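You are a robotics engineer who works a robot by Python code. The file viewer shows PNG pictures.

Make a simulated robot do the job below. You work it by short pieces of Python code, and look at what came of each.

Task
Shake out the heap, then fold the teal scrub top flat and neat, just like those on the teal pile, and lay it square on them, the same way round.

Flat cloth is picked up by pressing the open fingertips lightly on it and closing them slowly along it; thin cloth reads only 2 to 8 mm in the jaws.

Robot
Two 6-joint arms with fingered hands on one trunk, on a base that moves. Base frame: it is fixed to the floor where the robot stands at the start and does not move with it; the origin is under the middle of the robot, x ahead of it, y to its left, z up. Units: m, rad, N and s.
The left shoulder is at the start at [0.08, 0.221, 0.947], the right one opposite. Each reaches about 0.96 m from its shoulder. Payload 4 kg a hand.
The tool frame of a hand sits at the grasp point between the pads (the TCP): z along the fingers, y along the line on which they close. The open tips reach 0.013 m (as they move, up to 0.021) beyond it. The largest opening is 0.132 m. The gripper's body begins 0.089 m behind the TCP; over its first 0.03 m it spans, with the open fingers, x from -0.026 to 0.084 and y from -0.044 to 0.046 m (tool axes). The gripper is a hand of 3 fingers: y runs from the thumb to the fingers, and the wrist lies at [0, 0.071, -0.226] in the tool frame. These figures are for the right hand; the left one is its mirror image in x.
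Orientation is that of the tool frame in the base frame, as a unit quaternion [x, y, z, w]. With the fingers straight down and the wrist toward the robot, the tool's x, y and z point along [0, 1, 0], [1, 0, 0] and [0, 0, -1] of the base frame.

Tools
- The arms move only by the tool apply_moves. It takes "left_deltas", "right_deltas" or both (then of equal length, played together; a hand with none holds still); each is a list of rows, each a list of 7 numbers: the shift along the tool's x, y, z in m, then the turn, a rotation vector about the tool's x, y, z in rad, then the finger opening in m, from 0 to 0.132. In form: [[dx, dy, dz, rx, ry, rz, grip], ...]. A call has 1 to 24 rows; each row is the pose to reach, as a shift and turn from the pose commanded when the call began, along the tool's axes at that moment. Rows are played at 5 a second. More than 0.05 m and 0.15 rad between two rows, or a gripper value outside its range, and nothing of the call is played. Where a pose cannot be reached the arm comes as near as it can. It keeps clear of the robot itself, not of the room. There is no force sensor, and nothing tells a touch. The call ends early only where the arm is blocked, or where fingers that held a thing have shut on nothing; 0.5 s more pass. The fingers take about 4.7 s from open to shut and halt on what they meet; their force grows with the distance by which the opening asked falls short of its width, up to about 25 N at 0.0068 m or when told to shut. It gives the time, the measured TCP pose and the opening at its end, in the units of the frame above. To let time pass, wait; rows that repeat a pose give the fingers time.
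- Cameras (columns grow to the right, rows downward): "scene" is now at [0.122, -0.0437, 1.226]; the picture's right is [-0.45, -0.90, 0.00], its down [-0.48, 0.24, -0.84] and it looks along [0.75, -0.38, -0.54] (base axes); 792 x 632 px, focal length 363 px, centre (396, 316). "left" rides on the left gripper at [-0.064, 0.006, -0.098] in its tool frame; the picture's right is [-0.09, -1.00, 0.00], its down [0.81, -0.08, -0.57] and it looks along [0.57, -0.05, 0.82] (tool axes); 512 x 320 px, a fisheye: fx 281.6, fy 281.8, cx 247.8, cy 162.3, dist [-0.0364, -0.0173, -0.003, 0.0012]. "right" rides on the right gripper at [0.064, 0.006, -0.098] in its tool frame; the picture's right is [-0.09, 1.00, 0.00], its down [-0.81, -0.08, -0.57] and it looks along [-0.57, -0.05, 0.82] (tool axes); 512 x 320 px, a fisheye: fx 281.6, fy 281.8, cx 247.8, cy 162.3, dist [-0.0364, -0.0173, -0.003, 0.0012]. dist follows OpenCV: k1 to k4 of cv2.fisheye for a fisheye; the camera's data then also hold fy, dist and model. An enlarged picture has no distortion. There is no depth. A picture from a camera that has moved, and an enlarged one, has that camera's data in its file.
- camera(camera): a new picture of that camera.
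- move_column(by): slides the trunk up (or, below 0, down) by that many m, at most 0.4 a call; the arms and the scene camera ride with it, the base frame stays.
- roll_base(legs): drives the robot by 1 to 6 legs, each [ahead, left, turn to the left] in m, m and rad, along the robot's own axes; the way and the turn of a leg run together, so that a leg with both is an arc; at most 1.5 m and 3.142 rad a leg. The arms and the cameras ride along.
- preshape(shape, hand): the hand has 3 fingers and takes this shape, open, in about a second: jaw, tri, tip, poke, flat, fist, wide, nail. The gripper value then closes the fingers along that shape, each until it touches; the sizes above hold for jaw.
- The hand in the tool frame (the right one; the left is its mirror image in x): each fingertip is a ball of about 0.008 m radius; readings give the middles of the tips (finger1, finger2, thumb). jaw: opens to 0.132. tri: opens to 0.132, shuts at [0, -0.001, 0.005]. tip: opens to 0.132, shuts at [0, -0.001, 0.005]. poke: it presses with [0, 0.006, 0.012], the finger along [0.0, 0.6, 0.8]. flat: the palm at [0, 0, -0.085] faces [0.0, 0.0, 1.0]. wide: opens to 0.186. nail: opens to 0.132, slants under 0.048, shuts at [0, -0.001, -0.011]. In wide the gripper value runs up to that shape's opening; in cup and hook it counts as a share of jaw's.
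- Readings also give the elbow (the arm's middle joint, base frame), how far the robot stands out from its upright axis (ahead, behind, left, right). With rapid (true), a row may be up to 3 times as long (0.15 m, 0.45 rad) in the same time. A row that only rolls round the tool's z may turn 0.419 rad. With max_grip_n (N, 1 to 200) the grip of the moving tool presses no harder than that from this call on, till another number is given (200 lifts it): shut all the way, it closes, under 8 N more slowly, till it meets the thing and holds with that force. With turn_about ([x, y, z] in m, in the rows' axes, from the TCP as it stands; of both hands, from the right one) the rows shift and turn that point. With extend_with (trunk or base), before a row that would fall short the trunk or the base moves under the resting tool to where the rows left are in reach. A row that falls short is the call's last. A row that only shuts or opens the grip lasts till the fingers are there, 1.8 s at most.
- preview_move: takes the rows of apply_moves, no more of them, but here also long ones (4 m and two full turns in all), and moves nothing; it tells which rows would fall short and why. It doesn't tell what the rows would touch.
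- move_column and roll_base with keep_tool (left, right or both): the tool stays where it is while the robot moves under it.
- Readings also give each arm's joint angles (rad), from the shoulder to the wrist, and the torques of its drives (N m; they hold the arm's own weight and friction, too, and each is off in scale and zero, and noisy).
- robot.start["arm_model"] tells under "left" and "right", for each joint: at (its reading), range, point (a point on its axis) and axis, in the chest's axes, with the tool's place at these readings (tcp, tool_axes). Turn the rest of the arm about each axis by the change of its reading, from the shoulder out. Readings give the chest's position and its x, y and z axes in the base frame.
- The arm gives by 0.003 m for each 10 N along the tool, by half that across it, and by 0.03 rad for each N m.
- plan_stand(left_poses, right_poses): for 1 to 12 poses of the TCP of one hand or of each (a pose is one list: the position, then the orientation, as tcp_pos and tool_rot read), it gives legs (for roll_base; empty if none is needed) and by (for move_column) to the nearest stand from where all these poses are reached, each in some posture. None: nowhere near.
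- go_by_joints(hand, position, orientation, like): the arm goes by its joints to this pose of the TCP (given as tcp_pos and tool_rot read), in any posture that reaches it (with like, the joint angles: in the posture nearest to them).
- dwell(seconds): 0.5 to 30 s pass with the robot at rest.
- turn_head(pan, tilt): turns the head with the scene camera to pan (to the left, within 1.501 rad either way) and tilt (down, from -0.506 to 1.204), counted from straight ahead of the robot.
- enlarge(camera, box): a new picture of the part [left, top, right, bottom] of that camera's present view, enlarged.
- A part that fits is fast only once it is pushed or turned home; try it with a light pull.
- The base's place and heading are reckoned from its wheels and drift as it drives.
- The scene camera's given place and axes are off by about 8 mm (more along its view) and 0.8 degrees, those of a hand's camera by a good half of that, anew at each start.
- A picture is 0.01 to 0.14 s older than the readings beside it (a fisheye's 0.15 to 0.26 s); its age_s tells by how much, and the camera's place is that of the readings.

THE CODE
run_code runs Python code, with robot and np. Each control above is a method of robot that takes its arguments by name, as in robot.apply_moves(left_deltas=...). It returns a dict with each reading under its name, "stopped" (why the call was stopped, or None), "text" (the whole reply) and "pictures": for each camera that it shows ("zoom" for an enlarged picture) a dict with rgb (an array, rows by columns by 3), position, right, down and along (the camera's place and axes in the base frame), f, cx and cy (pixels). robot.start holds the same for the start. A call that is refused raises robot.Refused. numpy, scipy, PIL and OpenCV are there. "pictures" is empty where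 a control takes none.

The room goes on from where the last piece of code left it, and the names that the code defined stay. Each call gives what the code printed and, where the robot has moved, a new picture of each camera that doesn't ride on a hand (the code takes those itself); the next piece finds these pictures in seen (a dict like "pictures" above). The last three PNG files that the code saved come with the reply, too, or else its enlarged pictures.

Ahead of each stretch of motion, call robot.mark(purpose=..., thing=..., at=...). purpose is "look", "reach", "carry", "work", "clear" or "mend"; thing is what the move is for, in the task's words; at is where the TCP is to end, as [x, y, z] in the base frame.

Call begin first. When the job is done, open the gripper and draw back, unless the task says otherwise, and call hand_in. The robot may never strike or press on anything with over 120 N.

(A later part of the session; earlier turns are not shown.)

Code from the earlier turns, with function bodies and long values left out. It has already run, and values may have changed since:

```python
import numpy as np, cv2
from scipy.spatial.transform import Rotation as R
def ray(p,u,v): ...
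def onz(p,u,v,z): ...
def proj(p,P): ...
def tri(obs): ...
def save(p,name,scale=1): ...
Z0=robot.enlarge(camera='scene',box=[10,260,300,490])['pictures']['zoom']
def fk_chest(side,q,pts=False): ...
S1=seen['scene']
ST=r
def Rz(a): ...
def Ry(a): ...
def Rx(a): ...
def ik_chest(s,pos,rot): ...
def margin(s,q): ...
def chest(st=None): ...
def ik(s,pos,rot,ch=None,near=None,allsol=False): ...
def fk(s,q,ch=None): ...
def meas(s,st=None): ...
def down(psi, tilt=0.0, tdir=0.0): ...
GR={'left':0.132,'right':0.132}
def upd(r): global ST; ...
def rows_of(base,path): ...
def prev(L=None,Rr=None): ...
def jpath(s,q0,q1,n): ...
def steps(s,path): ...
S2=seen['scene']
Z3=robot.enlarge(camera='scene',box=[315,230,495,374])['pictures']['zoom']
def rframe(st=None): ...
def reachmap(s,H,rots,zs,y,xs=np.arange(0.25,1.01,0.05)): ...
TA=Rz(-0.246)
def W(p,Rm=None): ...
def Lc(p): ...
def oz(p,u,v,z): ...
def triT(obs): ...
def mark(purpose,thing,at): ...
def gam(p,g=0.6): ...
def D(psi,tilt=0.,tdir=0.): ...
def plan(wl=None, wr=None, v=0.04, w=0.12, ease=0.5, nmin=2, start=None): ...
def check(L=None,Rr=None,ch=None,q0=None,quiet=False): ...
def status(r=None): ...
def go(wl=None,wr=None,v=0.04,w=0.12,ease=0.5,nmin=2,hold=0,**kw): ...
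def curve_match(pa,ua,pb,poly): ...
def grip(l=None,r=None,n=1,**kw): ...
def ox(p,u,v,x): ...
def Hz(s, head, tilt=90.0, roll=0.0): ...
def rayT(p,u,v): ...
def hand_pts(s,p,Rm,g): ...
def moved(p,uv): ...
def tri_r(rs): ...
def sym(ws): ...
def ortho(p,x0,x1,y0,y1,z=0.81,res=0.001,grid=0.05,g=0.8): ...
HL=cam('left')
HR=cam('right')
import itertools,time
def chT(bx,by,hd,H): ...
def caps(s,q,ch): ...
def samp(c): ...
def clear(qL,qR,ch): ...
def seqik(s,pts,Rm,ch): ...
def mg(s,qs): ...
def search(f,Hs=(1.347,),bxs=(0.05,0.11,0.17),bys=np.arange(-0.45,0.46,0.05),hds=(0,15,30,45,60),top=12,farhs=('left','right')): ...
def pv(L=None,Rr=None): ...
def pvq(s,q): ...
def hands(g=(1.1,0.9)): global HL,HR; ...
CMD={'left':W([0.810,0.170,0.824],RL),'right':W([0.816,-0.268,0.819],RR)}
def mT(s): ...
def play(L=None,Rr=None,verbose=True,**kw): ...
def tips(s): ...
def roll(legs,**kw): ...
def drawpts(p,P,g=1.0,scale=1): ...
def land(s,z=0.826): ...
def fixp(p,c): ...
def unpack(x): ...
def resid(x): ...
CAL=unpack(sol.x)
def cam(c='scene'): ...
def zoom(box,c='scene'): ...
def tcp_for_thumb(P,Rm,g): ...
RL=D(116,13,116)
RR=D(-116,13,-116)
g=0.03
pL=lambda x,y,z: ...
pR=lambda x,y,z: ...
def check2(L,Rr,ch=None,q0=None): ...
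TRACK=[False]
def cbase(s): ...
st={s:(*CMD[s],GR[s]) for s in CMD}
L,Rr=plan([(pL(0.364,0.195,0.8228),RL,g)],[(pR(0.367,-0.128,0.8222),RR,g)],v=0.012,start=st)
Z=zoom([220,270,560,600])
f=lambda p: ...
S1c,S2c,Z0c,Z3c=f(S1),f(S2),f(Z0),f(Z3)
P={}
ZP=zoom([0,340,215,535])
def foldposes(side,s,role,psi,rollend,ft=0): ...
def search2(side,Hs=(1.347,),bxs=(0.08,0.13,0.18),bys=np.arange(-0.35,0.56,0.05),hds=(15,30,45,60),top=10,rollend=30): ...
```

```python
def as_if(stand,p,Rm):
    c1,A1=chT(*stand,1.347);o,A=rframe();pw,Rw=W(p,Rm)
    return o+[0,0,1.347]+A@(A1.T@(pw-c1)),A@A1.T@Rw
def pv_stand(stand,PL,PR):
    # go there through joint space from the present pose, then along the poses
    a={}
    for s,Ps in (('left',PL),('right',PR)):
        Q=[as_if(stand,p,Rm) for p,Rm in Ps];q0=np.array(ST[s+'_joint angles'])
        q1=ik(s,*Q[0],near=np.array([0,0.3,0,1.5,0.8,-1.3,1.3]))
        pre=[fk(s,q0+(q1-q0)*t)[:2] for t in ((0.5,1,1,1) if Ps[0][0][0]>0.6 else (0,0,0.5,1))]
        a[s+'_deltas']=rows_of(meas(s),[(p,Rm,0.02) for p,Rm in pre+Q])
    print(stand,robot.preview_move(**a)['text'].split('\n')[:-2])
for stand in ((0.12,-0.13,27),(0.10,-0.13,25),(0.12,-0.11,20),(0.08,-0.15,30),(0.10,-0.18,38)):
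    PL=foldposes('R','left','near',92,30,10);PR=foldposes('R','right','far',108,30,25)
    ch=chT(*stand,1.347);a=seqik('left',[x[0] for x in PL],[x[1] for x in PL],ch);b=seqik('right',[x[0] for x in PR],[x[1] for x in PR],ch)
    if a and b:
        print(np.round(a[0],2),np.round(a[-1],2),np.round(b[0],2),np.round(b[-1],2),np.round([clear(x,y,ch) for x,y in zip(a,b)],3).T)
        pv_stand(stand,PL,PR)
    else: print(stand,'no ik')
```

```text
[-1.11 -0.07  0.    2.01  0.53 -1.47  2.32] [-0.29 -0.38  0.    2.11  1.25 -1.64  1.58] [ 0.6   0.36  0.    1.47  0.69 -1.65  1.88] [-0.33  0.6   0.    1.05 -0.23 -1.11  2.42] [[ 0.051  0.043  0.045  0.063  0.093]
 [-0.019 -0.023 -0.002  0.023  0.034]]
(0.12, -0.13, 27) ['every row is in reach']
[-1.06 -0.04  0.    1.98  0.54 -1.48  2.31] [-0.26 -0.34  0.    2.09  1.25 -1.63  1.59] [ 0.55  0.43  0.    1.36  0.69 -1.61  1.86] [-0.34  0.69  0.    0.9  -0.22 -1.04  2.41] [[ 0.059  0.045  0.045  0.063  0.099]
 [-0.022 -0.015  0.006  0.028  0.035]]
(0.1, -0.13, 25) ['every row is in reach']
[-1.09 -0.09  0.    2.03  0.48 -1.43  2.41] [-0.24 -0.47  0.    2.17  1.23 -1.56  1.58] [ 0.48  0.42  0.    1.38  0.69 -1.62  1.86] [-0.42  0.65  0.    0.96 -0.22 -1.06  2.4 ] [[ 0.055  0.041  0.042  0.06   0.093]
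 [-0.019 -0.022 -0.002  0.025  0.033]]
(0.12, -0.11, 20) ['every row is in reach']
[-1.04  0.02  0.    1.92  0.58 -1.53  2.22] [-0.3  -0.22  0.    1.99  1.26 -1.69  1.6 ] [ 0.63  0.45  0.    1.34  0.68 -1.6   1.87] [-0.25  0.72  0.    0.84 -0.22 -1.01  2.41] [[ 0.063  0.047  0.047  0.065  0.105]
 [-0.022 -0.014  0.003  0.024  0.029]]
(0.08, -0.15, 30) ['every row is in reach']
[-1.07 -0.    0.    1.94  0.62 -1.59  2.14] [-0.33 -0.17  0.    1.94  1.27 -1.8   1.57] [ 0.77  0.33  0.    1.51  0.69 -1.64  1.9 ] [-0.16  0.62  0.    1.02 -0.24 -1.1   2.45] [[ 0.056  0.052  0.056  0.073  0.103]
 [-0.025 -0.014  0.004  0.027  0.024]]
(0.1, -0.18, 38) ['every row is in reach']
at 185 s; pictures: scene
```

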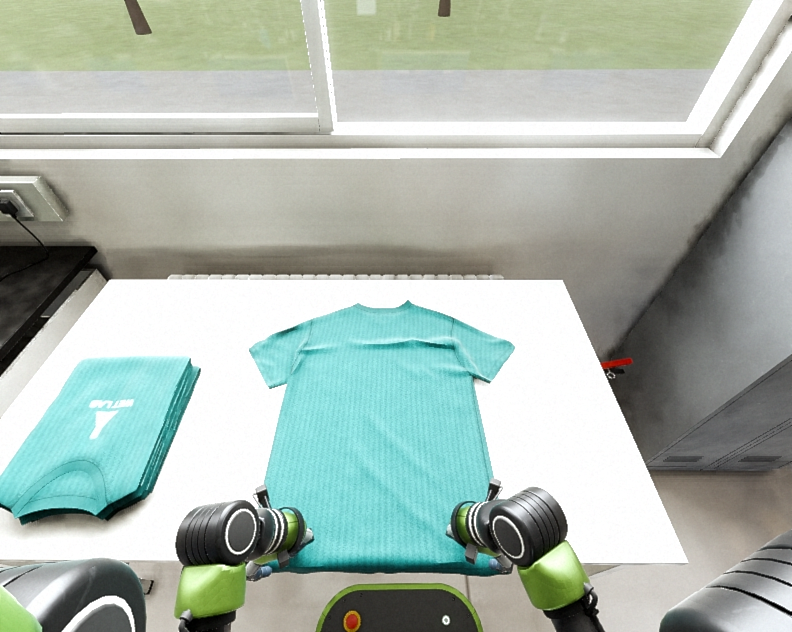

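```python
def toT(pw): return Lc(pw[0]),TA.T@pw[1]
def leg_to(bx,by,hd):
    o,A=rframe();h0=ST['robot x, y, heading'][2];w=np.radians(hd)-0.246-h0
    d=(A.T@(W([bx,by,0])-o))[:2]
    if abs(w)>1e-4:
        V=np.array([[np.sin(w),-(1-np.cos(w))],[1-np.cos(w),np.sin(w)]])/w;d=np.linalg.solve(V,d)
    return [d[0],d[1],w]
standR=(0.105,-0.15,31)
mark('reach','right hem corner and right sleeve',[0.37,-0.18,0.84])
hL=toT(as_if(standR,[0.375,-0.165,0.895],D(95,3,0)));hR=toT(as_if(standR,[0.80,-0.29,0.905],D(-108,8,0)))
print(hL[0],hR[0])
st={s:(*CMD[s],GR[s]) for s in CMD}
pl,pr=mT('left')[0],mT('right')[0]
wl=[(pl+[0.004,0,0.03],None,0.03),([0.40,0.10,0.895],D(100,5,60),0.025),(hL[0],hL[1],0.022)]
wr=[(pr+[0.004,0,0.03],None,0.03),([0.52,-0.27,0.905],D(-125,10,-40),0.03),(hR[0],hR[1],0.03)]
L,Rr=plan(wl,wr,v=0.035,start=st)
if check2(L,Rr):
    play(L,Rr);TRACK[0]=False
    roll([leg_to(*standR)])
    upd(robot.turn_head(pan=-0.5,tilt=1.0))
    S9=cam();save(ortho(S9,0.28,1.08,-0.42,0.46,z=0.828),'o.png');hands()
```

```text
[ 0.353  -0.1559  0.895 ] [ 0.6503 -0.4843  0.905 ]
left rows 18 bad [1, 2, 3, 4, 5] margin 0.00 maxdq 0.32 elbow z 9.00 q [-1.08 -0.01  0.    2.13  0.53 -1.62  2.34]
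right rows 18 bad [2, 3] margin 0.01 maxdq 0.33 elbow z 0.98 q [ 0.67  0.29  0.    1.76  0.71 -1.71  1.93]
  clearance arms/trunk [ 0.0363 -0.0261]
at 185 s; pictures: none, as the robot has not moved
```

```python
wl=[(pl+[0.008,0,0.016],None,0.03),([0.43,0.12,0.878],D(105,6,80),0.025),([0.40,-0.03,0.888],D(98,3,0),0.022),(hL[0],hL[1],0.022)]
wr=[(pr+[0.008,0,0.016],None,0.03),([0.46,-0.22,0.882],D(-125,10,-80),0.03),([0.56,-0.35,0.90],D(-130,8,-40),0.03),(hR[0],hR[1],0.03)]
L,Rr=plan(wl,wr,v=0.035,start=st)
if check2(L,Rr):
    play(L,Rr);TRACK[0]=False
    roll([leg_to(*standR)])
    upd(robot.turn_head(pan=-0.5,tilt=1.0))
    S9=cam();save(ortho(S9,0.28,1.08,-0.42,0.46,z=0.828),'o.png');hands()
```

```text
left rows 17 bad [] margin 0.04 maxdq 0.12 elbow z 9.00 q [-1.08 -0.01  0.    2.13  0.53 -1.62  2.34]
right rows 17 bad [] margin 0.06 maxdq 0.13 elbow z 0.98 q [ 0.67  0.29  0.    1.76  0.71 -1.71  1.93]
  clearance arms/trunk [ 0.0363 -0.0261]
t 189.9 stopped None base [ 0.1306 -0.0022] -0.008 chest z 1.3472
  left [ 0.3519 -0.1563  0.896 ] w 0.0211 q [-1.091, -0.01, 0.0, 2.142, 0.518, -1.62, 2.354]
  right [ 0.6508 -0.4844  0.9045] w 0.0308 q [0.679, 0.286, 0.0, 1.775, 0.716, -1.728, 1.932]
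  off left [-0.0012 -0.0004  0.001 ] low [0.8835 0.882  0.8834]
  off right [ 0.0004 -0.0001 -0.0005] low [0.8923 0.8891 0.8927]
t 191.9 stopped None base [ 0.1064 -0.1476] 0.533 chest z 1.3472
  left [ 0.3733 -0.1685  0.8964] w 0.0211 q [-1.091, -0.014, 0.0, 2.145, 0.518, -1.621, 2.354]
  right [ 0.799  -0.2962  0.9053] w 0.0308 q [0.679, 0.286, 0.0, 1.778, 0.714, -1.73, 1.934]
at 193 s; pictures: scene, o.png, hands.png
```

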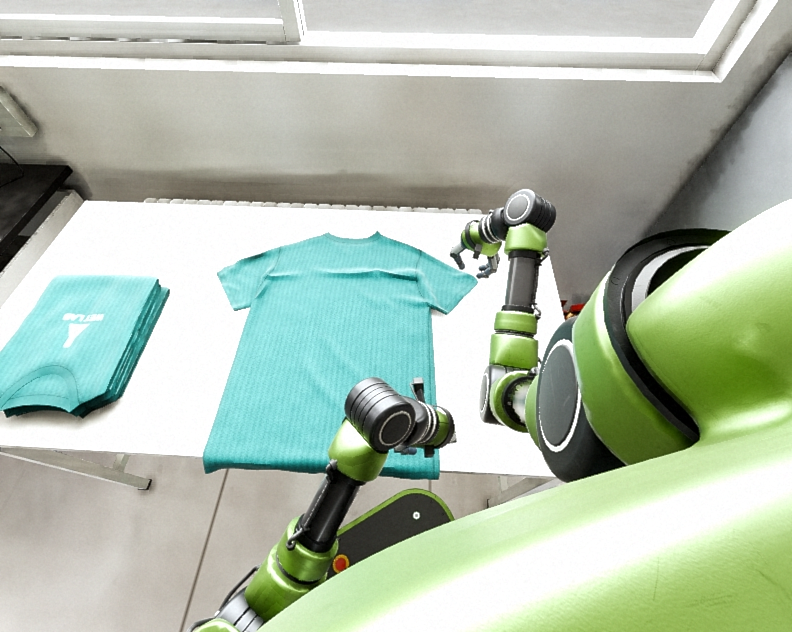

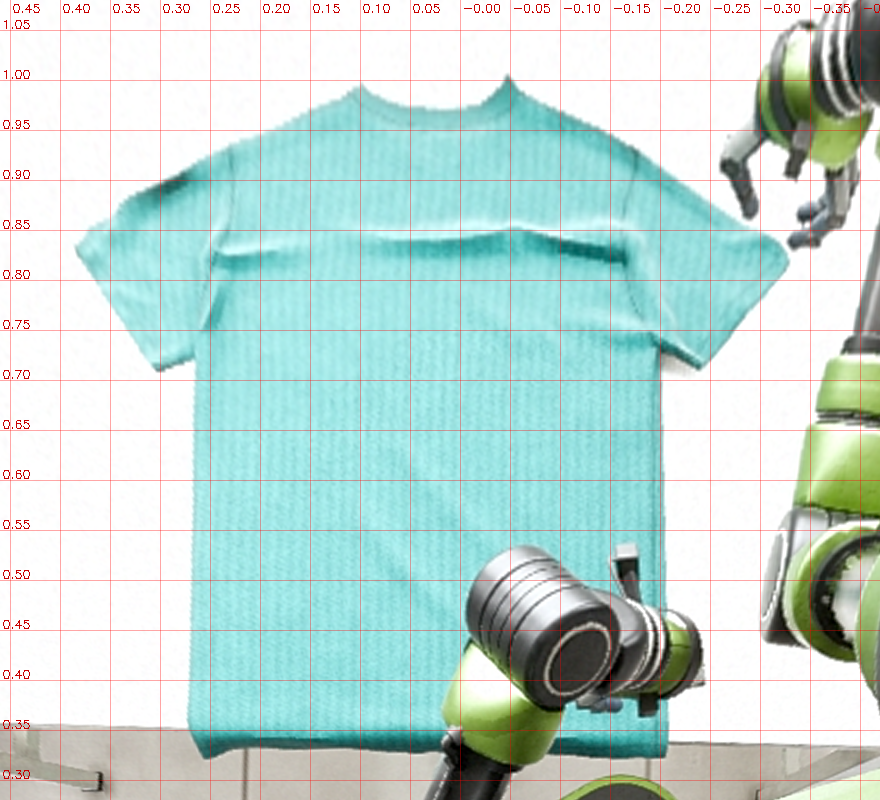

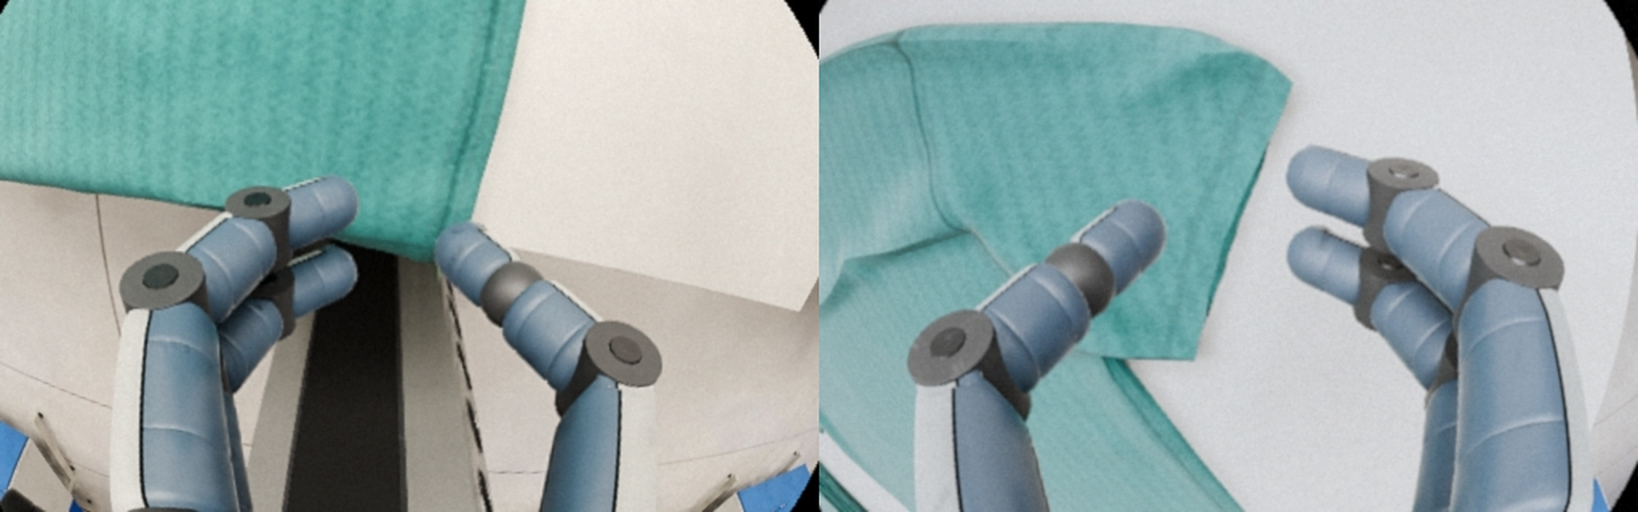

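```python
a=ortho(HL,0.30,0.48,-0.27,-0.09,z=0.826,res=0.0003,grid=0.02,g=1.0)
b=ortho(HR,0.69,0.93,-0.37,-0.13,z=0.827,res=0.0004,grid=0.02,g=0.9)
save(np.hstack([a[:600,:600],b[:600,:600]]),'o.png',1.3)
```

```text
at 193 s; pictures: o.png
```

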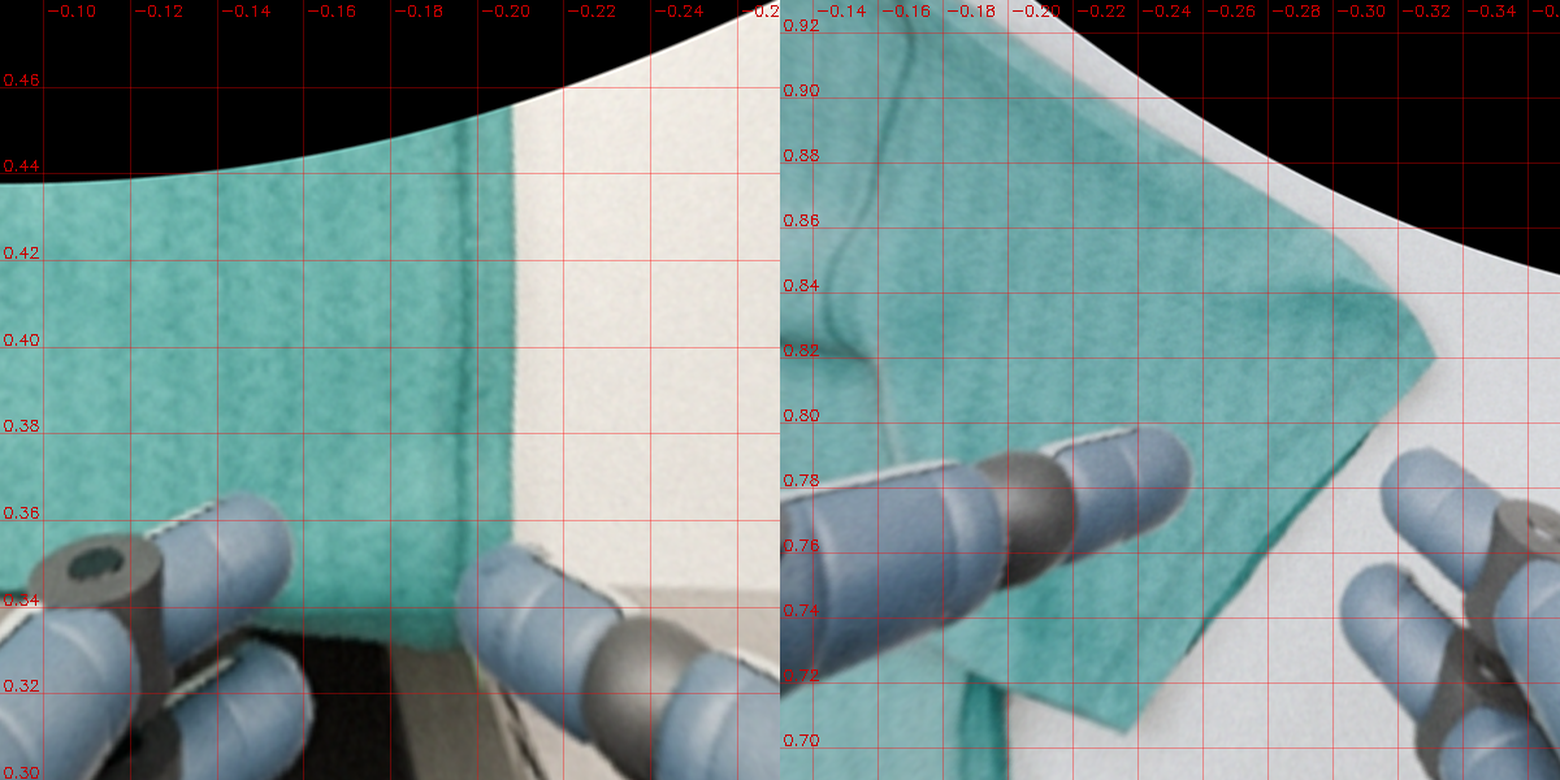

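```python
def pinch_rows(P,Rm,shift,n=5,extra=3,g0=None):
    P=np.array(P,float);return [(*W(P+np.array(shift)*min(1,(i+1)/n),Rm),0.0) for i in range(n+extra)]
RLn=D(92,1,92);RRf=D(-114,1,-114)
PLn=np.array([0.369,-0.188,0.8350]);PRf=np.array([0.810,-0.293,0.8350])
L,Rr=plan([(PLn+[0,0,0.02],RLn,0.023),(PLn,RLn,0.023)],[(PRf+[0,0,0.022],RRf,0.026),(PRf,RRf,0.026)],v=0.02)
if check2(L,Rr):
    play(L,Rr);TRACK[0]=True
    hands();save(np.hstack([gam(HL,1.1),gam(HR,0.9)]),'h0.png',1.6)
    play(pinch_rows(PLn,RLn,[0,0.011,0]),pinch_rows(PRf,RRf,[0.005,0.011,0]))
    print(ST['left_fingertips'],ST['right_fingertips']);hands()
```

```text
left rows 4 bad [] margin 0.41 maxdq 0.06 elbow z 9.00 q [-1.12 -0.02  0.    1.96  0.54 -1.51  2.28]
right rows 4 bad [] margin 0.31 maxdq 0.09 elbow z 1.00 q [ 0.64  0.33  0.    1.51  0.65 -1.59  1.98]
  clearance arms/trunk [ 0.0285 -0.0302]
t 194.6 stopped None base [ 0.1064 -0.1477] 0.533 chest z 1.3474
  left [ 0.3686 -0.1877  0.8361] w 0.0215 q [-1.126, -0.016, 0.0, 1.965, 0.538, -1.515, 2.285]
  right [ 0.81   -0.2931  0.8361] w 0.0273 q [0.646, 0.332, 0.0, 1.522, 0.641, -1.607, 1.984]
  off left [-0.0004  0.0003  0.0011] low [0.8234 0.824  0.8231]
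  off right [-0.     -0.0001  0.0011] low [0.8233 0.8235 0.8228]
t 197.0 stopped None base [ 0.1064 -0.1477] 0.533 chest z 1.3471
  left [ 0.3684 -0.1768  0.8352] w 0.0 q [-1.1, -0.031, 0.0, 1.979, 0.55, -1.527, 2.265]
  right [ 0.8152 -0.2823  0.8365] w 0.0 q [0.623, 0.342, 0.0, 1.508, 0.634, -1.588, 1.998]
  off left [-0.0006  0.0002  0.0002] low [0.8225 0.8233 0.8255]
  off right [ 0.0002 -0.0003  0.0015] low [0.8222 0.8235 0.8247]
[[-0.0119, 0.0016, 0.0047], [0.0122, 0.0014, 0.0039], [-0.0003, -0.0008, 0.0017]] [[0.0115, 0.0043, 0.0064], [-0.0126, 0.0042, 0.0051], [-0.0001, -0.0083, 0.0036]]
at 197 s; pictures: scene, h0.png, hands.png
```

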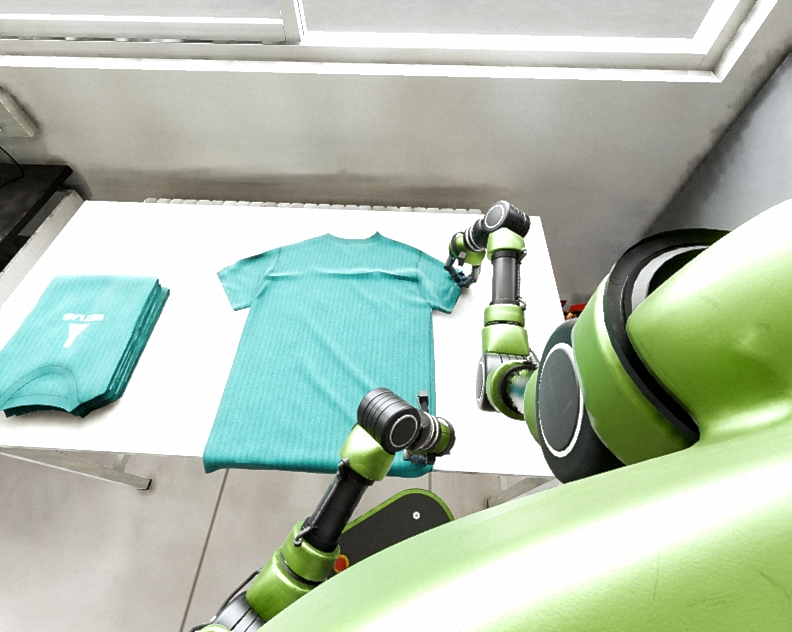

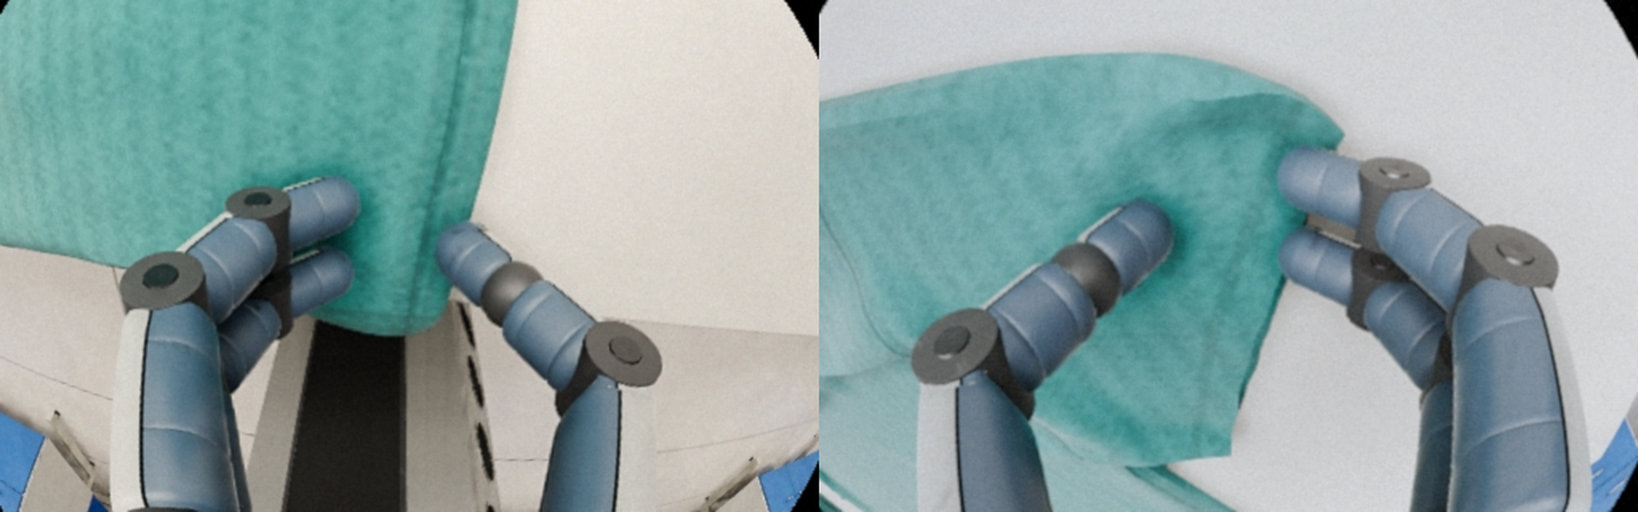

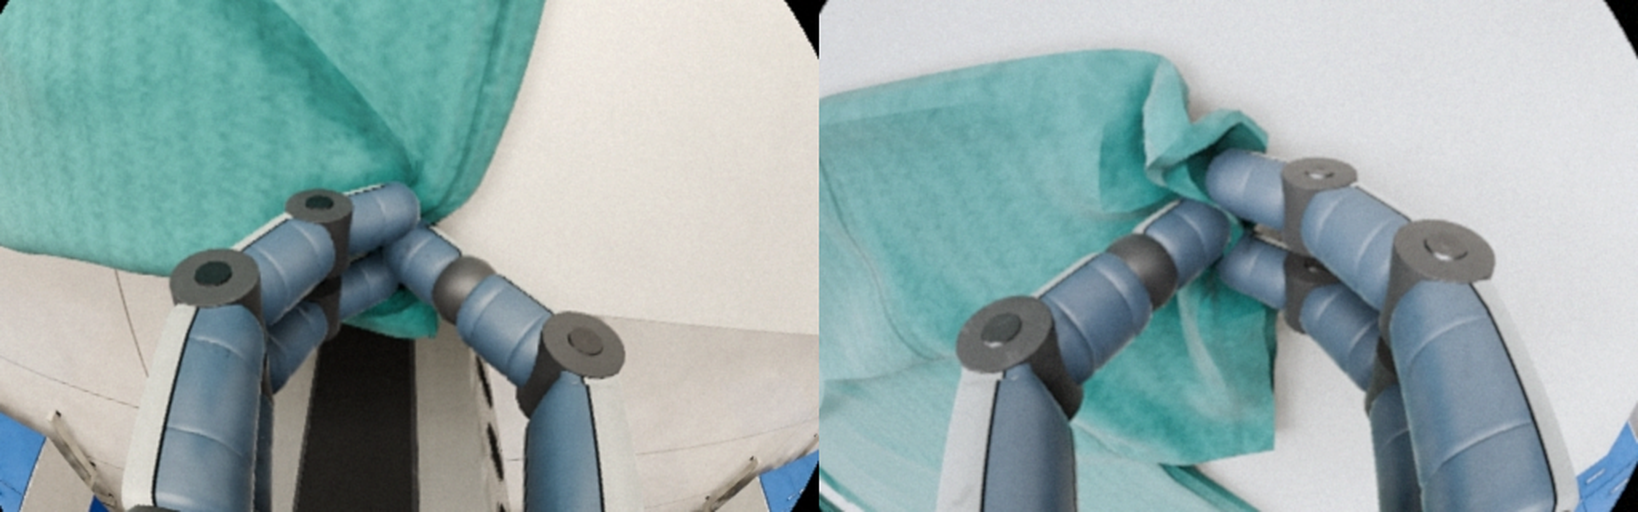

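```python
Za=zoom([170,60,350,240],'left');Zs=zoom([380,420,470,495])
save(np.hstack([cv2.resize(gam(Za,1.0),(632,632)),gam(Zs,0.8)]),'z0.png')
```

```text
at 197 s; pictures: z0.png
```

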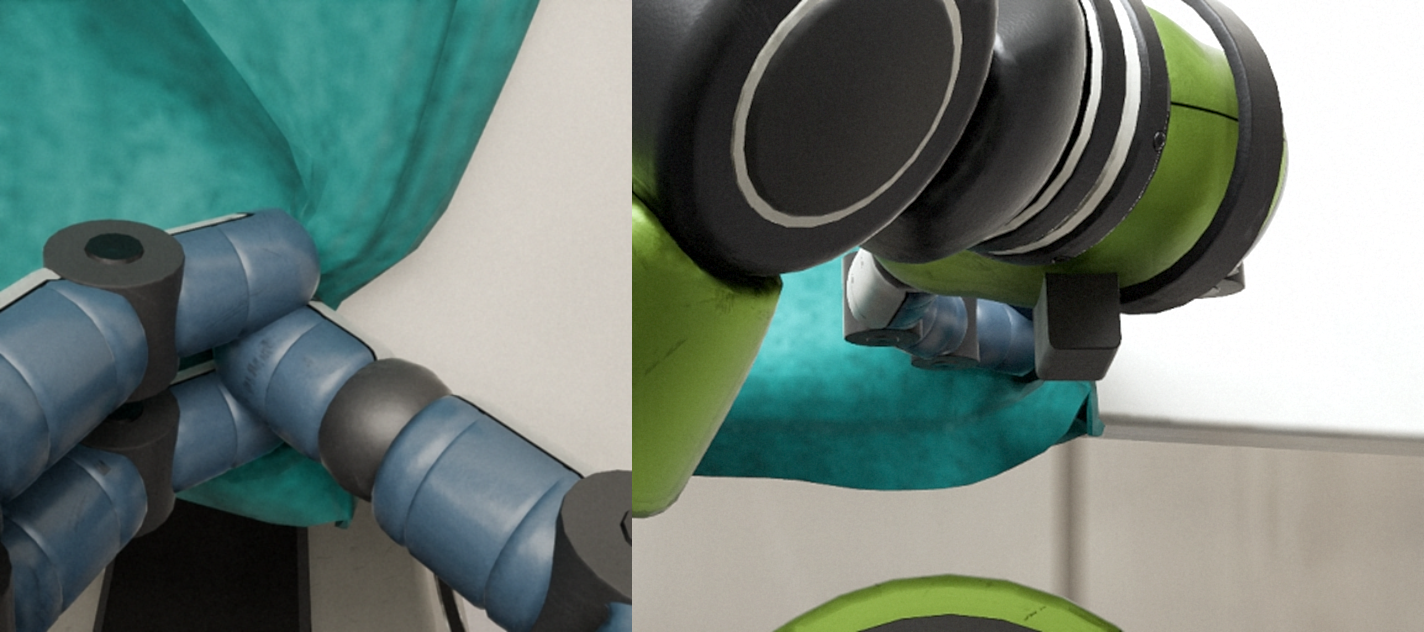

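```python
def stc(): return {s:(*CMD[s],GR[s]) for s in CMD}
L,_=plan([([0.369,-0.18,0.857],RLn,0.0)],None,v=0.012,start=stc());play(L,None)
hands()
Zs=zoom([360,400,470,495]);save(gam(Zs,0.8),'z0.png')
```

```text
t 198.4 stopped None base [ 0.1064 -0.1477] 0.533 chest z 1.3472
  left [ 0.3683 -0.1792  0.8569] w 0.0 q [-1.107, -0.01, 0.0, 2.025, 0.546, -1.578, 2.304]
  right [ 0.8152 -0.2823  0.8365] w 0.0 q [0.623, 0.342, 0.0, 1.508, 0.634, -1.588, 1.998]
  off left [-0.0007  0.0008 -0.0001] low [0.8442 0.845  0.8484]
at 198 s; pictures: scene, hands.png, z0.png
```

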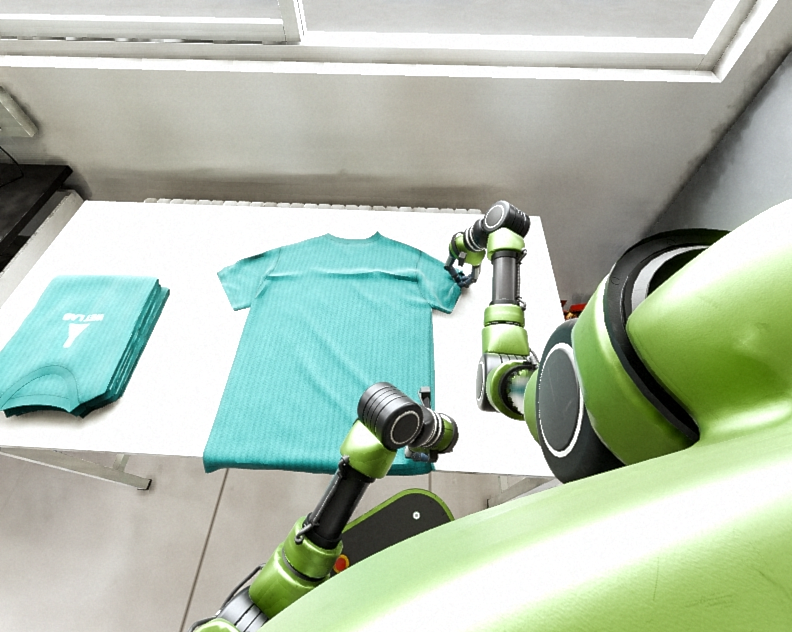

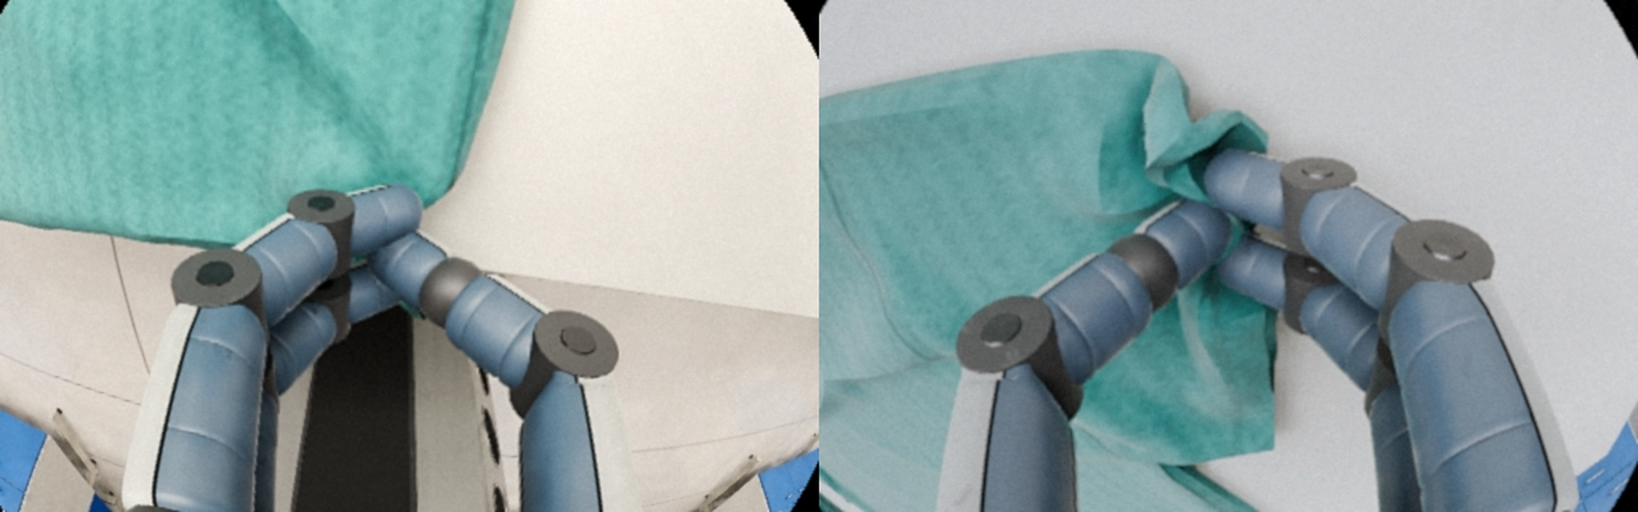

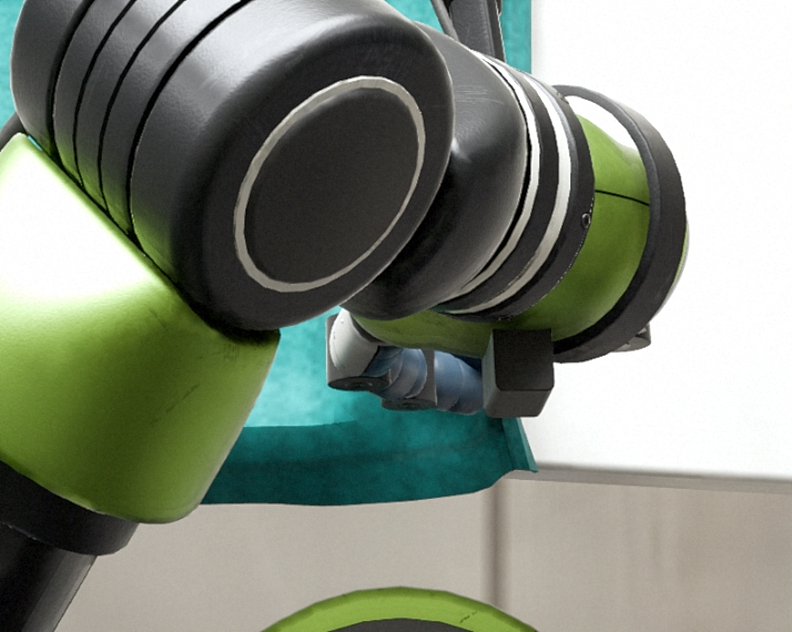

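```python
mark('mend','right hem corner: grip anew',[0.375,-0.17,0.836])
L,_=plan([([0.374,-0.172,0.858],RLn,0.04)],None,v=0.012,nmin=5,start=stc());play(L,None)
HL=cam('left')
a=ortho(HL,0.30,0.46,-0.25,-0.09,z=0.827,res=0.0003,grid=0.02,g=1.0)
save(np.hstack([cv2.resize(a,(512,512)),drawpts(HL,land('left'),1.1,1.6)]),'o.png',1.2)
```

```text
t 199.8 stopped None base [ 0.1064 -0.1477] 0.533 chest z 1.3472
  left [ 0.3735 -0.1715  0.8578] w 0.0398 q [-1.08, -0.009, 0.0, 2.025, 0.557, -1.593, 2.285]
  right [ 0.8152 -0.2823  0.8365] w 0.0 q [0.623, 0.342, 0.0, 1.508, 0.634, -1.588, 1.998]
  off left [-0.0005  0.0005 -0.0002] low [0.8451 0.8459 0.8455]
at 200 s; pictures: scene, o.png
```

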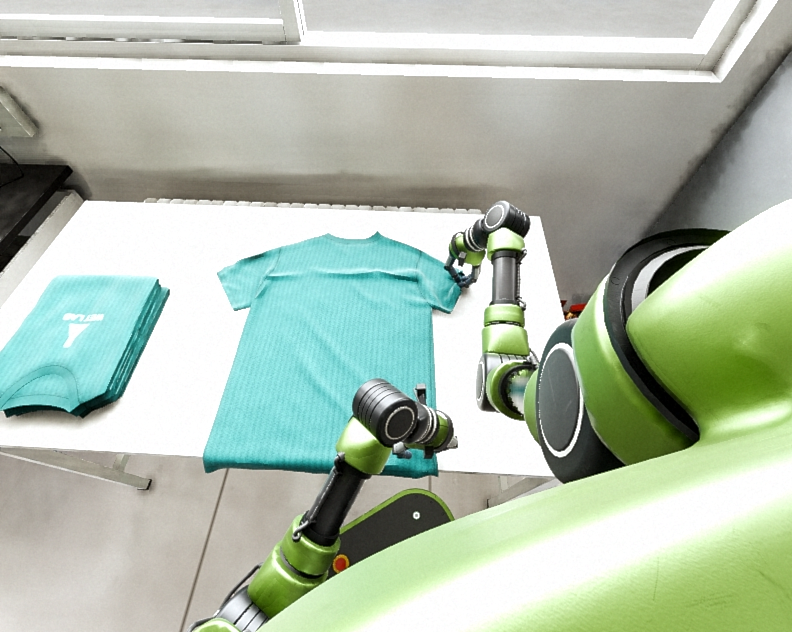

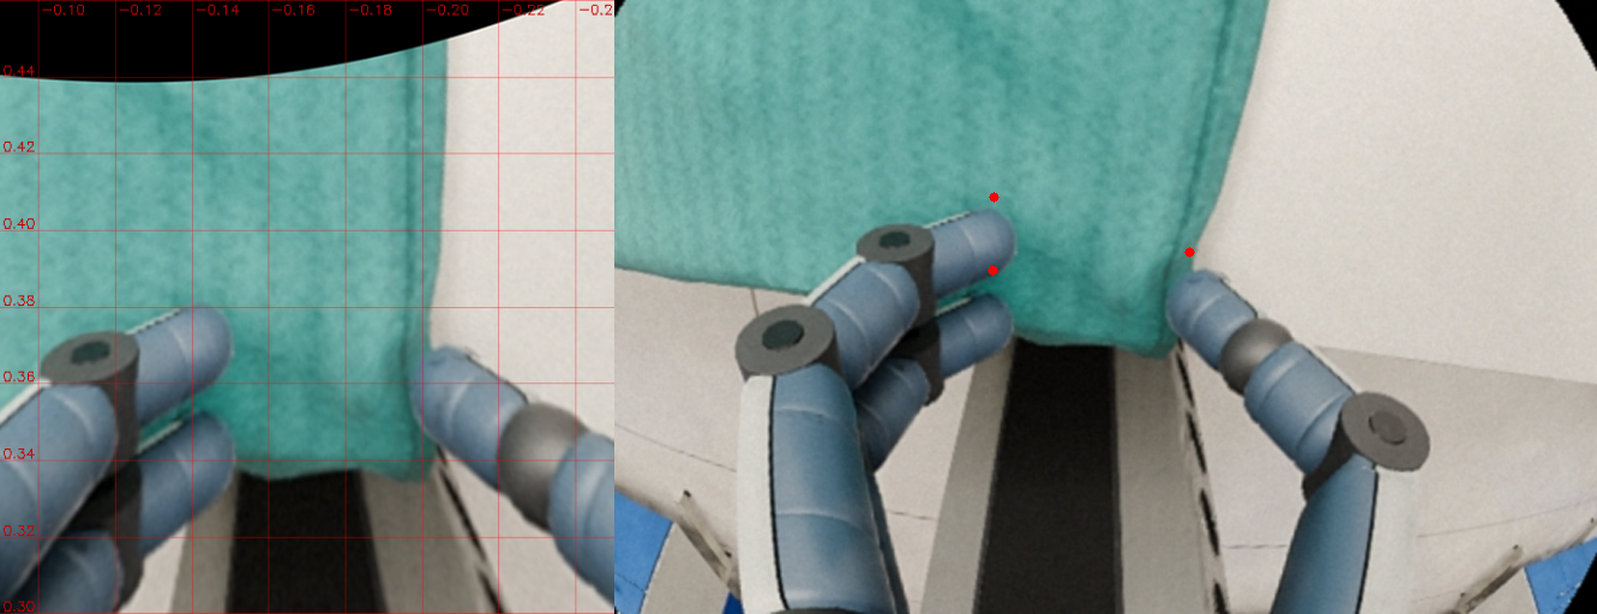

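```python
PLn=np.array([0.373,-0.1715,0.8347])
L,_=plan([(PLn,RLn,0.032)],None,v=0.012,nmin=3,start=stc());play(L,None)
play(pinch_rows(PLn,RLn,[0,0.010,0],n=6),None)
print(ST['left_fingertips']);hands()
```

```text
t 201.0 stopped None base [ 0.1064 -0.1477] 0.533 chest z 1.3473
  left [ 0.3731 -0.1718  0.8355] w 0.0324 q [-1.082, -0.028, 0.0, 1.977, 0.557, -1.536, 2.25]
  right [ 0.8151 -0.2823  0.8365] w 0.0 q [0.623, 0.342, 0.0, 1.508, 0.634, -1.588, 1.998]
  off left [ 0.0001 -0.0003  0.0008] low [0.823  0.823  0.8238]
t 203.1 stopped None base [ 0.1064 -0.1477] 0.533 chest z 1.3472
  left [ 0.373  -0.1615  0.8362] w 0.0 q [-1.058, -0.042, 0.0, 1.995, 0.565, -1.548, 2.232]
  right [ 0.8151 -0.2823  0.8365] w 0.0 q [0.623, 0.342, 0.0, 1.508, 0.634, -1.588, 1.998]
  off left [-0.     -0.      0.0015] low [0.8233 0.8235 0.8243]
[[-0.012, 0.0044, 0.005], [0.0123, 0.0031, 0.0047], [0.0004, -0.0053, 0.0038]]
at 203 s; pictures: scene, hands.png
```

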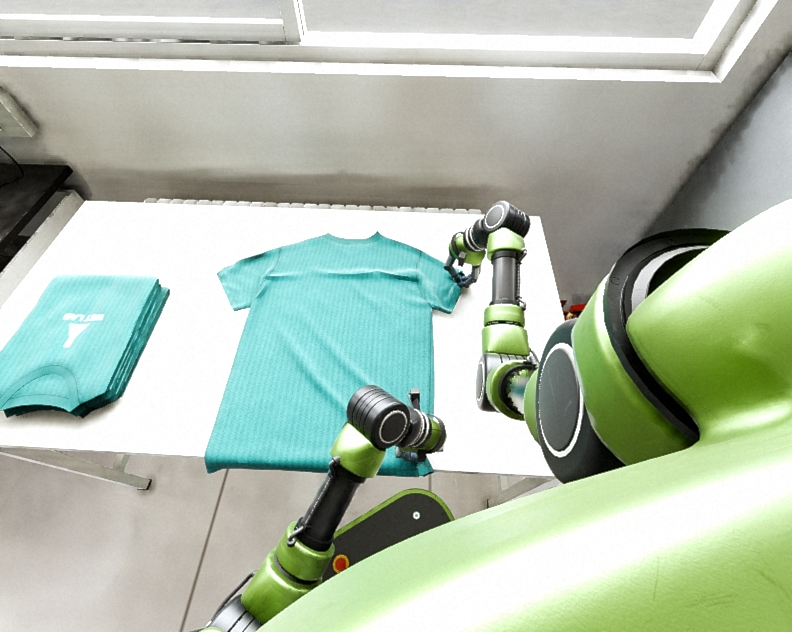

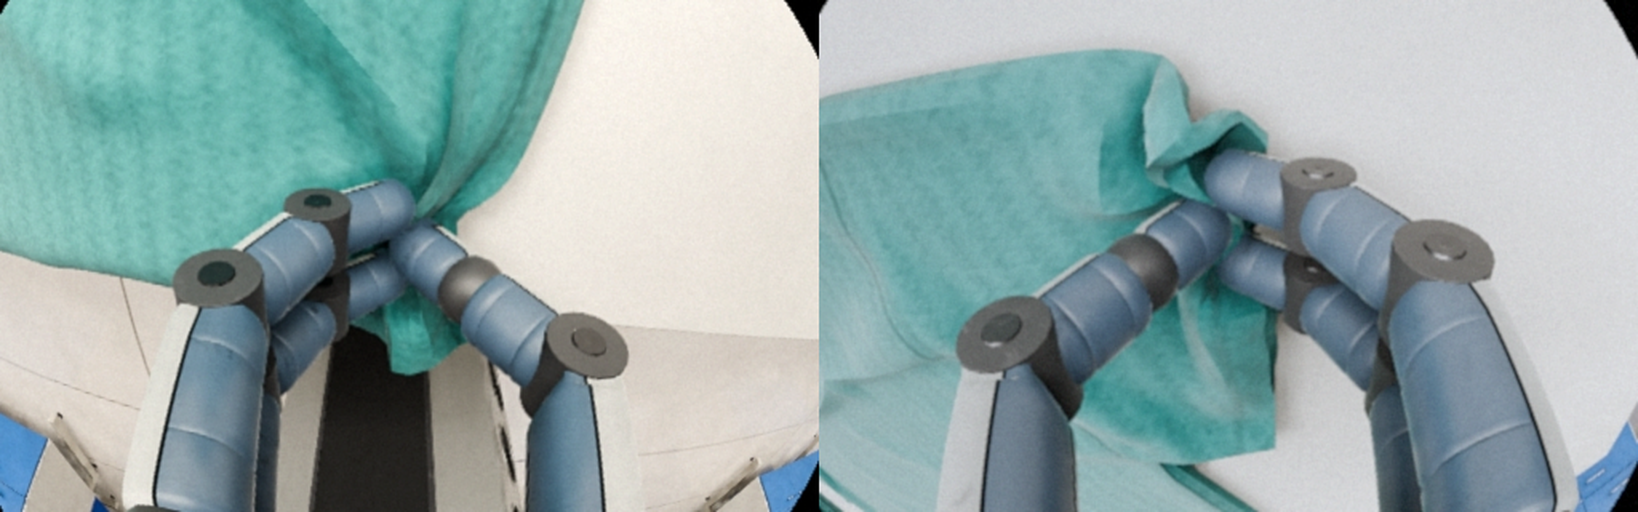

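```python
mark('work','fold the right side of the scrub top in',[0.815,0.05,0.85])
def arcR(a):
    t=a/180;a=np.radians(a);roll_=np.radians(32)*t**1.3
    Q=R.from_rotvec([-roll_,0,0]).as_matrix()
    n=([0.372,-0.103-0.0585*np.cos(a),0.836+0.050*np.sin(a)+0.012*t],Q@D(92,1+9*min(1,3*t),92 if t==0 else 0),0.0)
    f=([0.816,-0.111-0.171*np.cos(a),0.8365+0.135*np.sin(a)+0.012*t],Q@D(-114+30*t,1+24*min(1,2*t),-114 if t==0 else 0),0.0)
    return n,f
A1=[arcR(a) for a in (15,35,60,90)];A2=[arcR(a) for a in (120,145,165,178)]
L,Rr=plan([a[0] for a in A1],[a[1] for a in A1],v=0.022,w=0.08,start=stc())
L2,R2=plan([a[0] for a in A2],[a[1] for a in A2],v=0.022,w=0.08,start={'left':L[-1],'right':Rr[-1]})
if check2(L+L2,Rr+R2):
    play(L,Rr);print(ST['left_fingertips'],ST['right_fingertips']);hands()
```

```text
left rows 24 bad [] margin 0.31 maxdq 0.05 elbow z 9.00 q [-0.35 -0.29  0.    2.04  1.27 -1.65  1.6 ]
right rows 24 bad [] margin 0.34 maxdq 0.11 elbow z 1.00 q [-0.21  0.64  0.    1.02 -0.06 -1.35  1.98]
  clearance arms/trunk [ 0.0513 -0.0187]
t 206.1 stopped None base [ 0.1064 -0.1477] 0.533 chest z 1.3472
  left [ 0.3718 -0.1024  0.8918] w 0.0 q [-0.782, -0.232, 0.0, 2.265, 0.822, -1.524, 1.995]
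  right [ 0.8161 -0.1104  0.9771] w 0.0 q [0.166, 0.339, 0.0, 1.902, 0.297, -1.616, 1.993]
  off left [-0.0002  0.0006 -0.0002] low [0.8811 0.8766 0.8828]
  off right [ 0.0001  0.0006 -0.0004] low [0.97   0.96   0.9647]
[[-0.0116, 0.002, 0.0043], [0.0123, 0.0031, 0.0047], [0.0, -0.0057, 0.0024]] [[0.0119, 0.0036, 0.0055], [-0.0123, 0.0032, 0.0047], [-0.0003, -0.007, 0.0036]]
at 206 s; pictures: scene, hands.png
```

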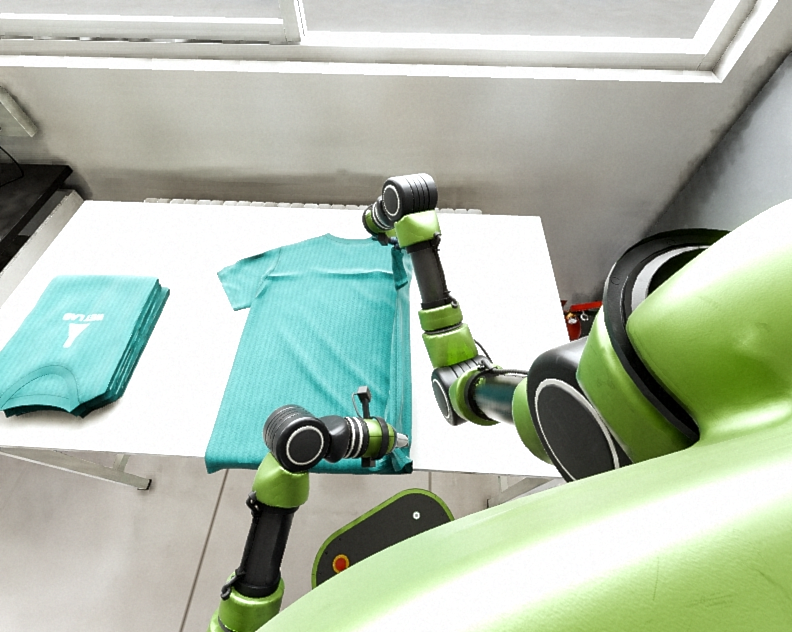

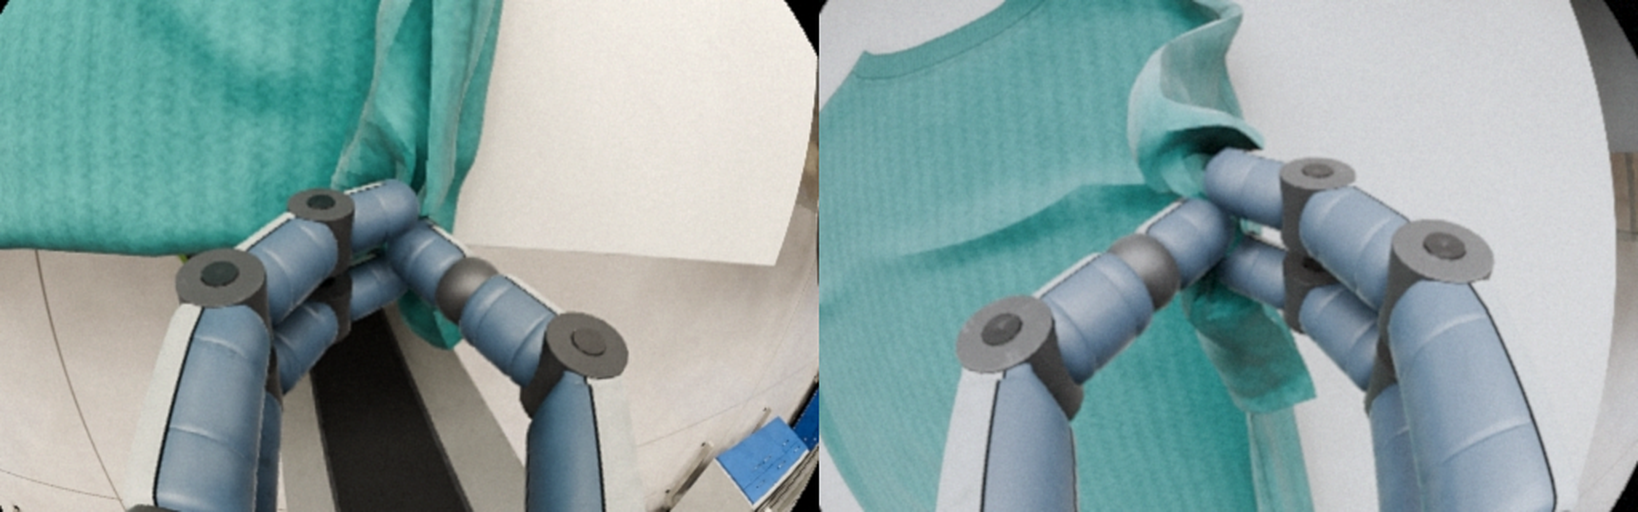

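```python
L,Rr=plan([a[0] for a in A2],[a[1] for a in A2],v=0.022,w=0.08,start=stc())
play(L,Rr);hands()
Z=zoom([200,190,480,490]);save(ortho(Z,0.28,1.08,-0.25,0.46,z=0.83),'o.png')
```

```text
t 209.9 stopped None base [ 0.1064 -0.1477] 0.533 chest z 1.3472
  left [ 0.371  -0.0433  0.8501] w 0.0 q [-0.353, -0.298, 0.0, 2.054, 1.267, -1.644, 1.597]
  right [0.8151 0.0611 0.8531] w 0.0 q [-0.215, 0.63, 0.0, 1.056, -0.059, -1.368, 1.984]
  off left [-0.001   0.0013  0.0005] low [0.839  0.8349 0.8431]
  off right [-0.0009  0.0012  0.    ] low [0.8465 0.8395 0.8383]
at 210 s; pictures: scene, hands.png, o.png
```

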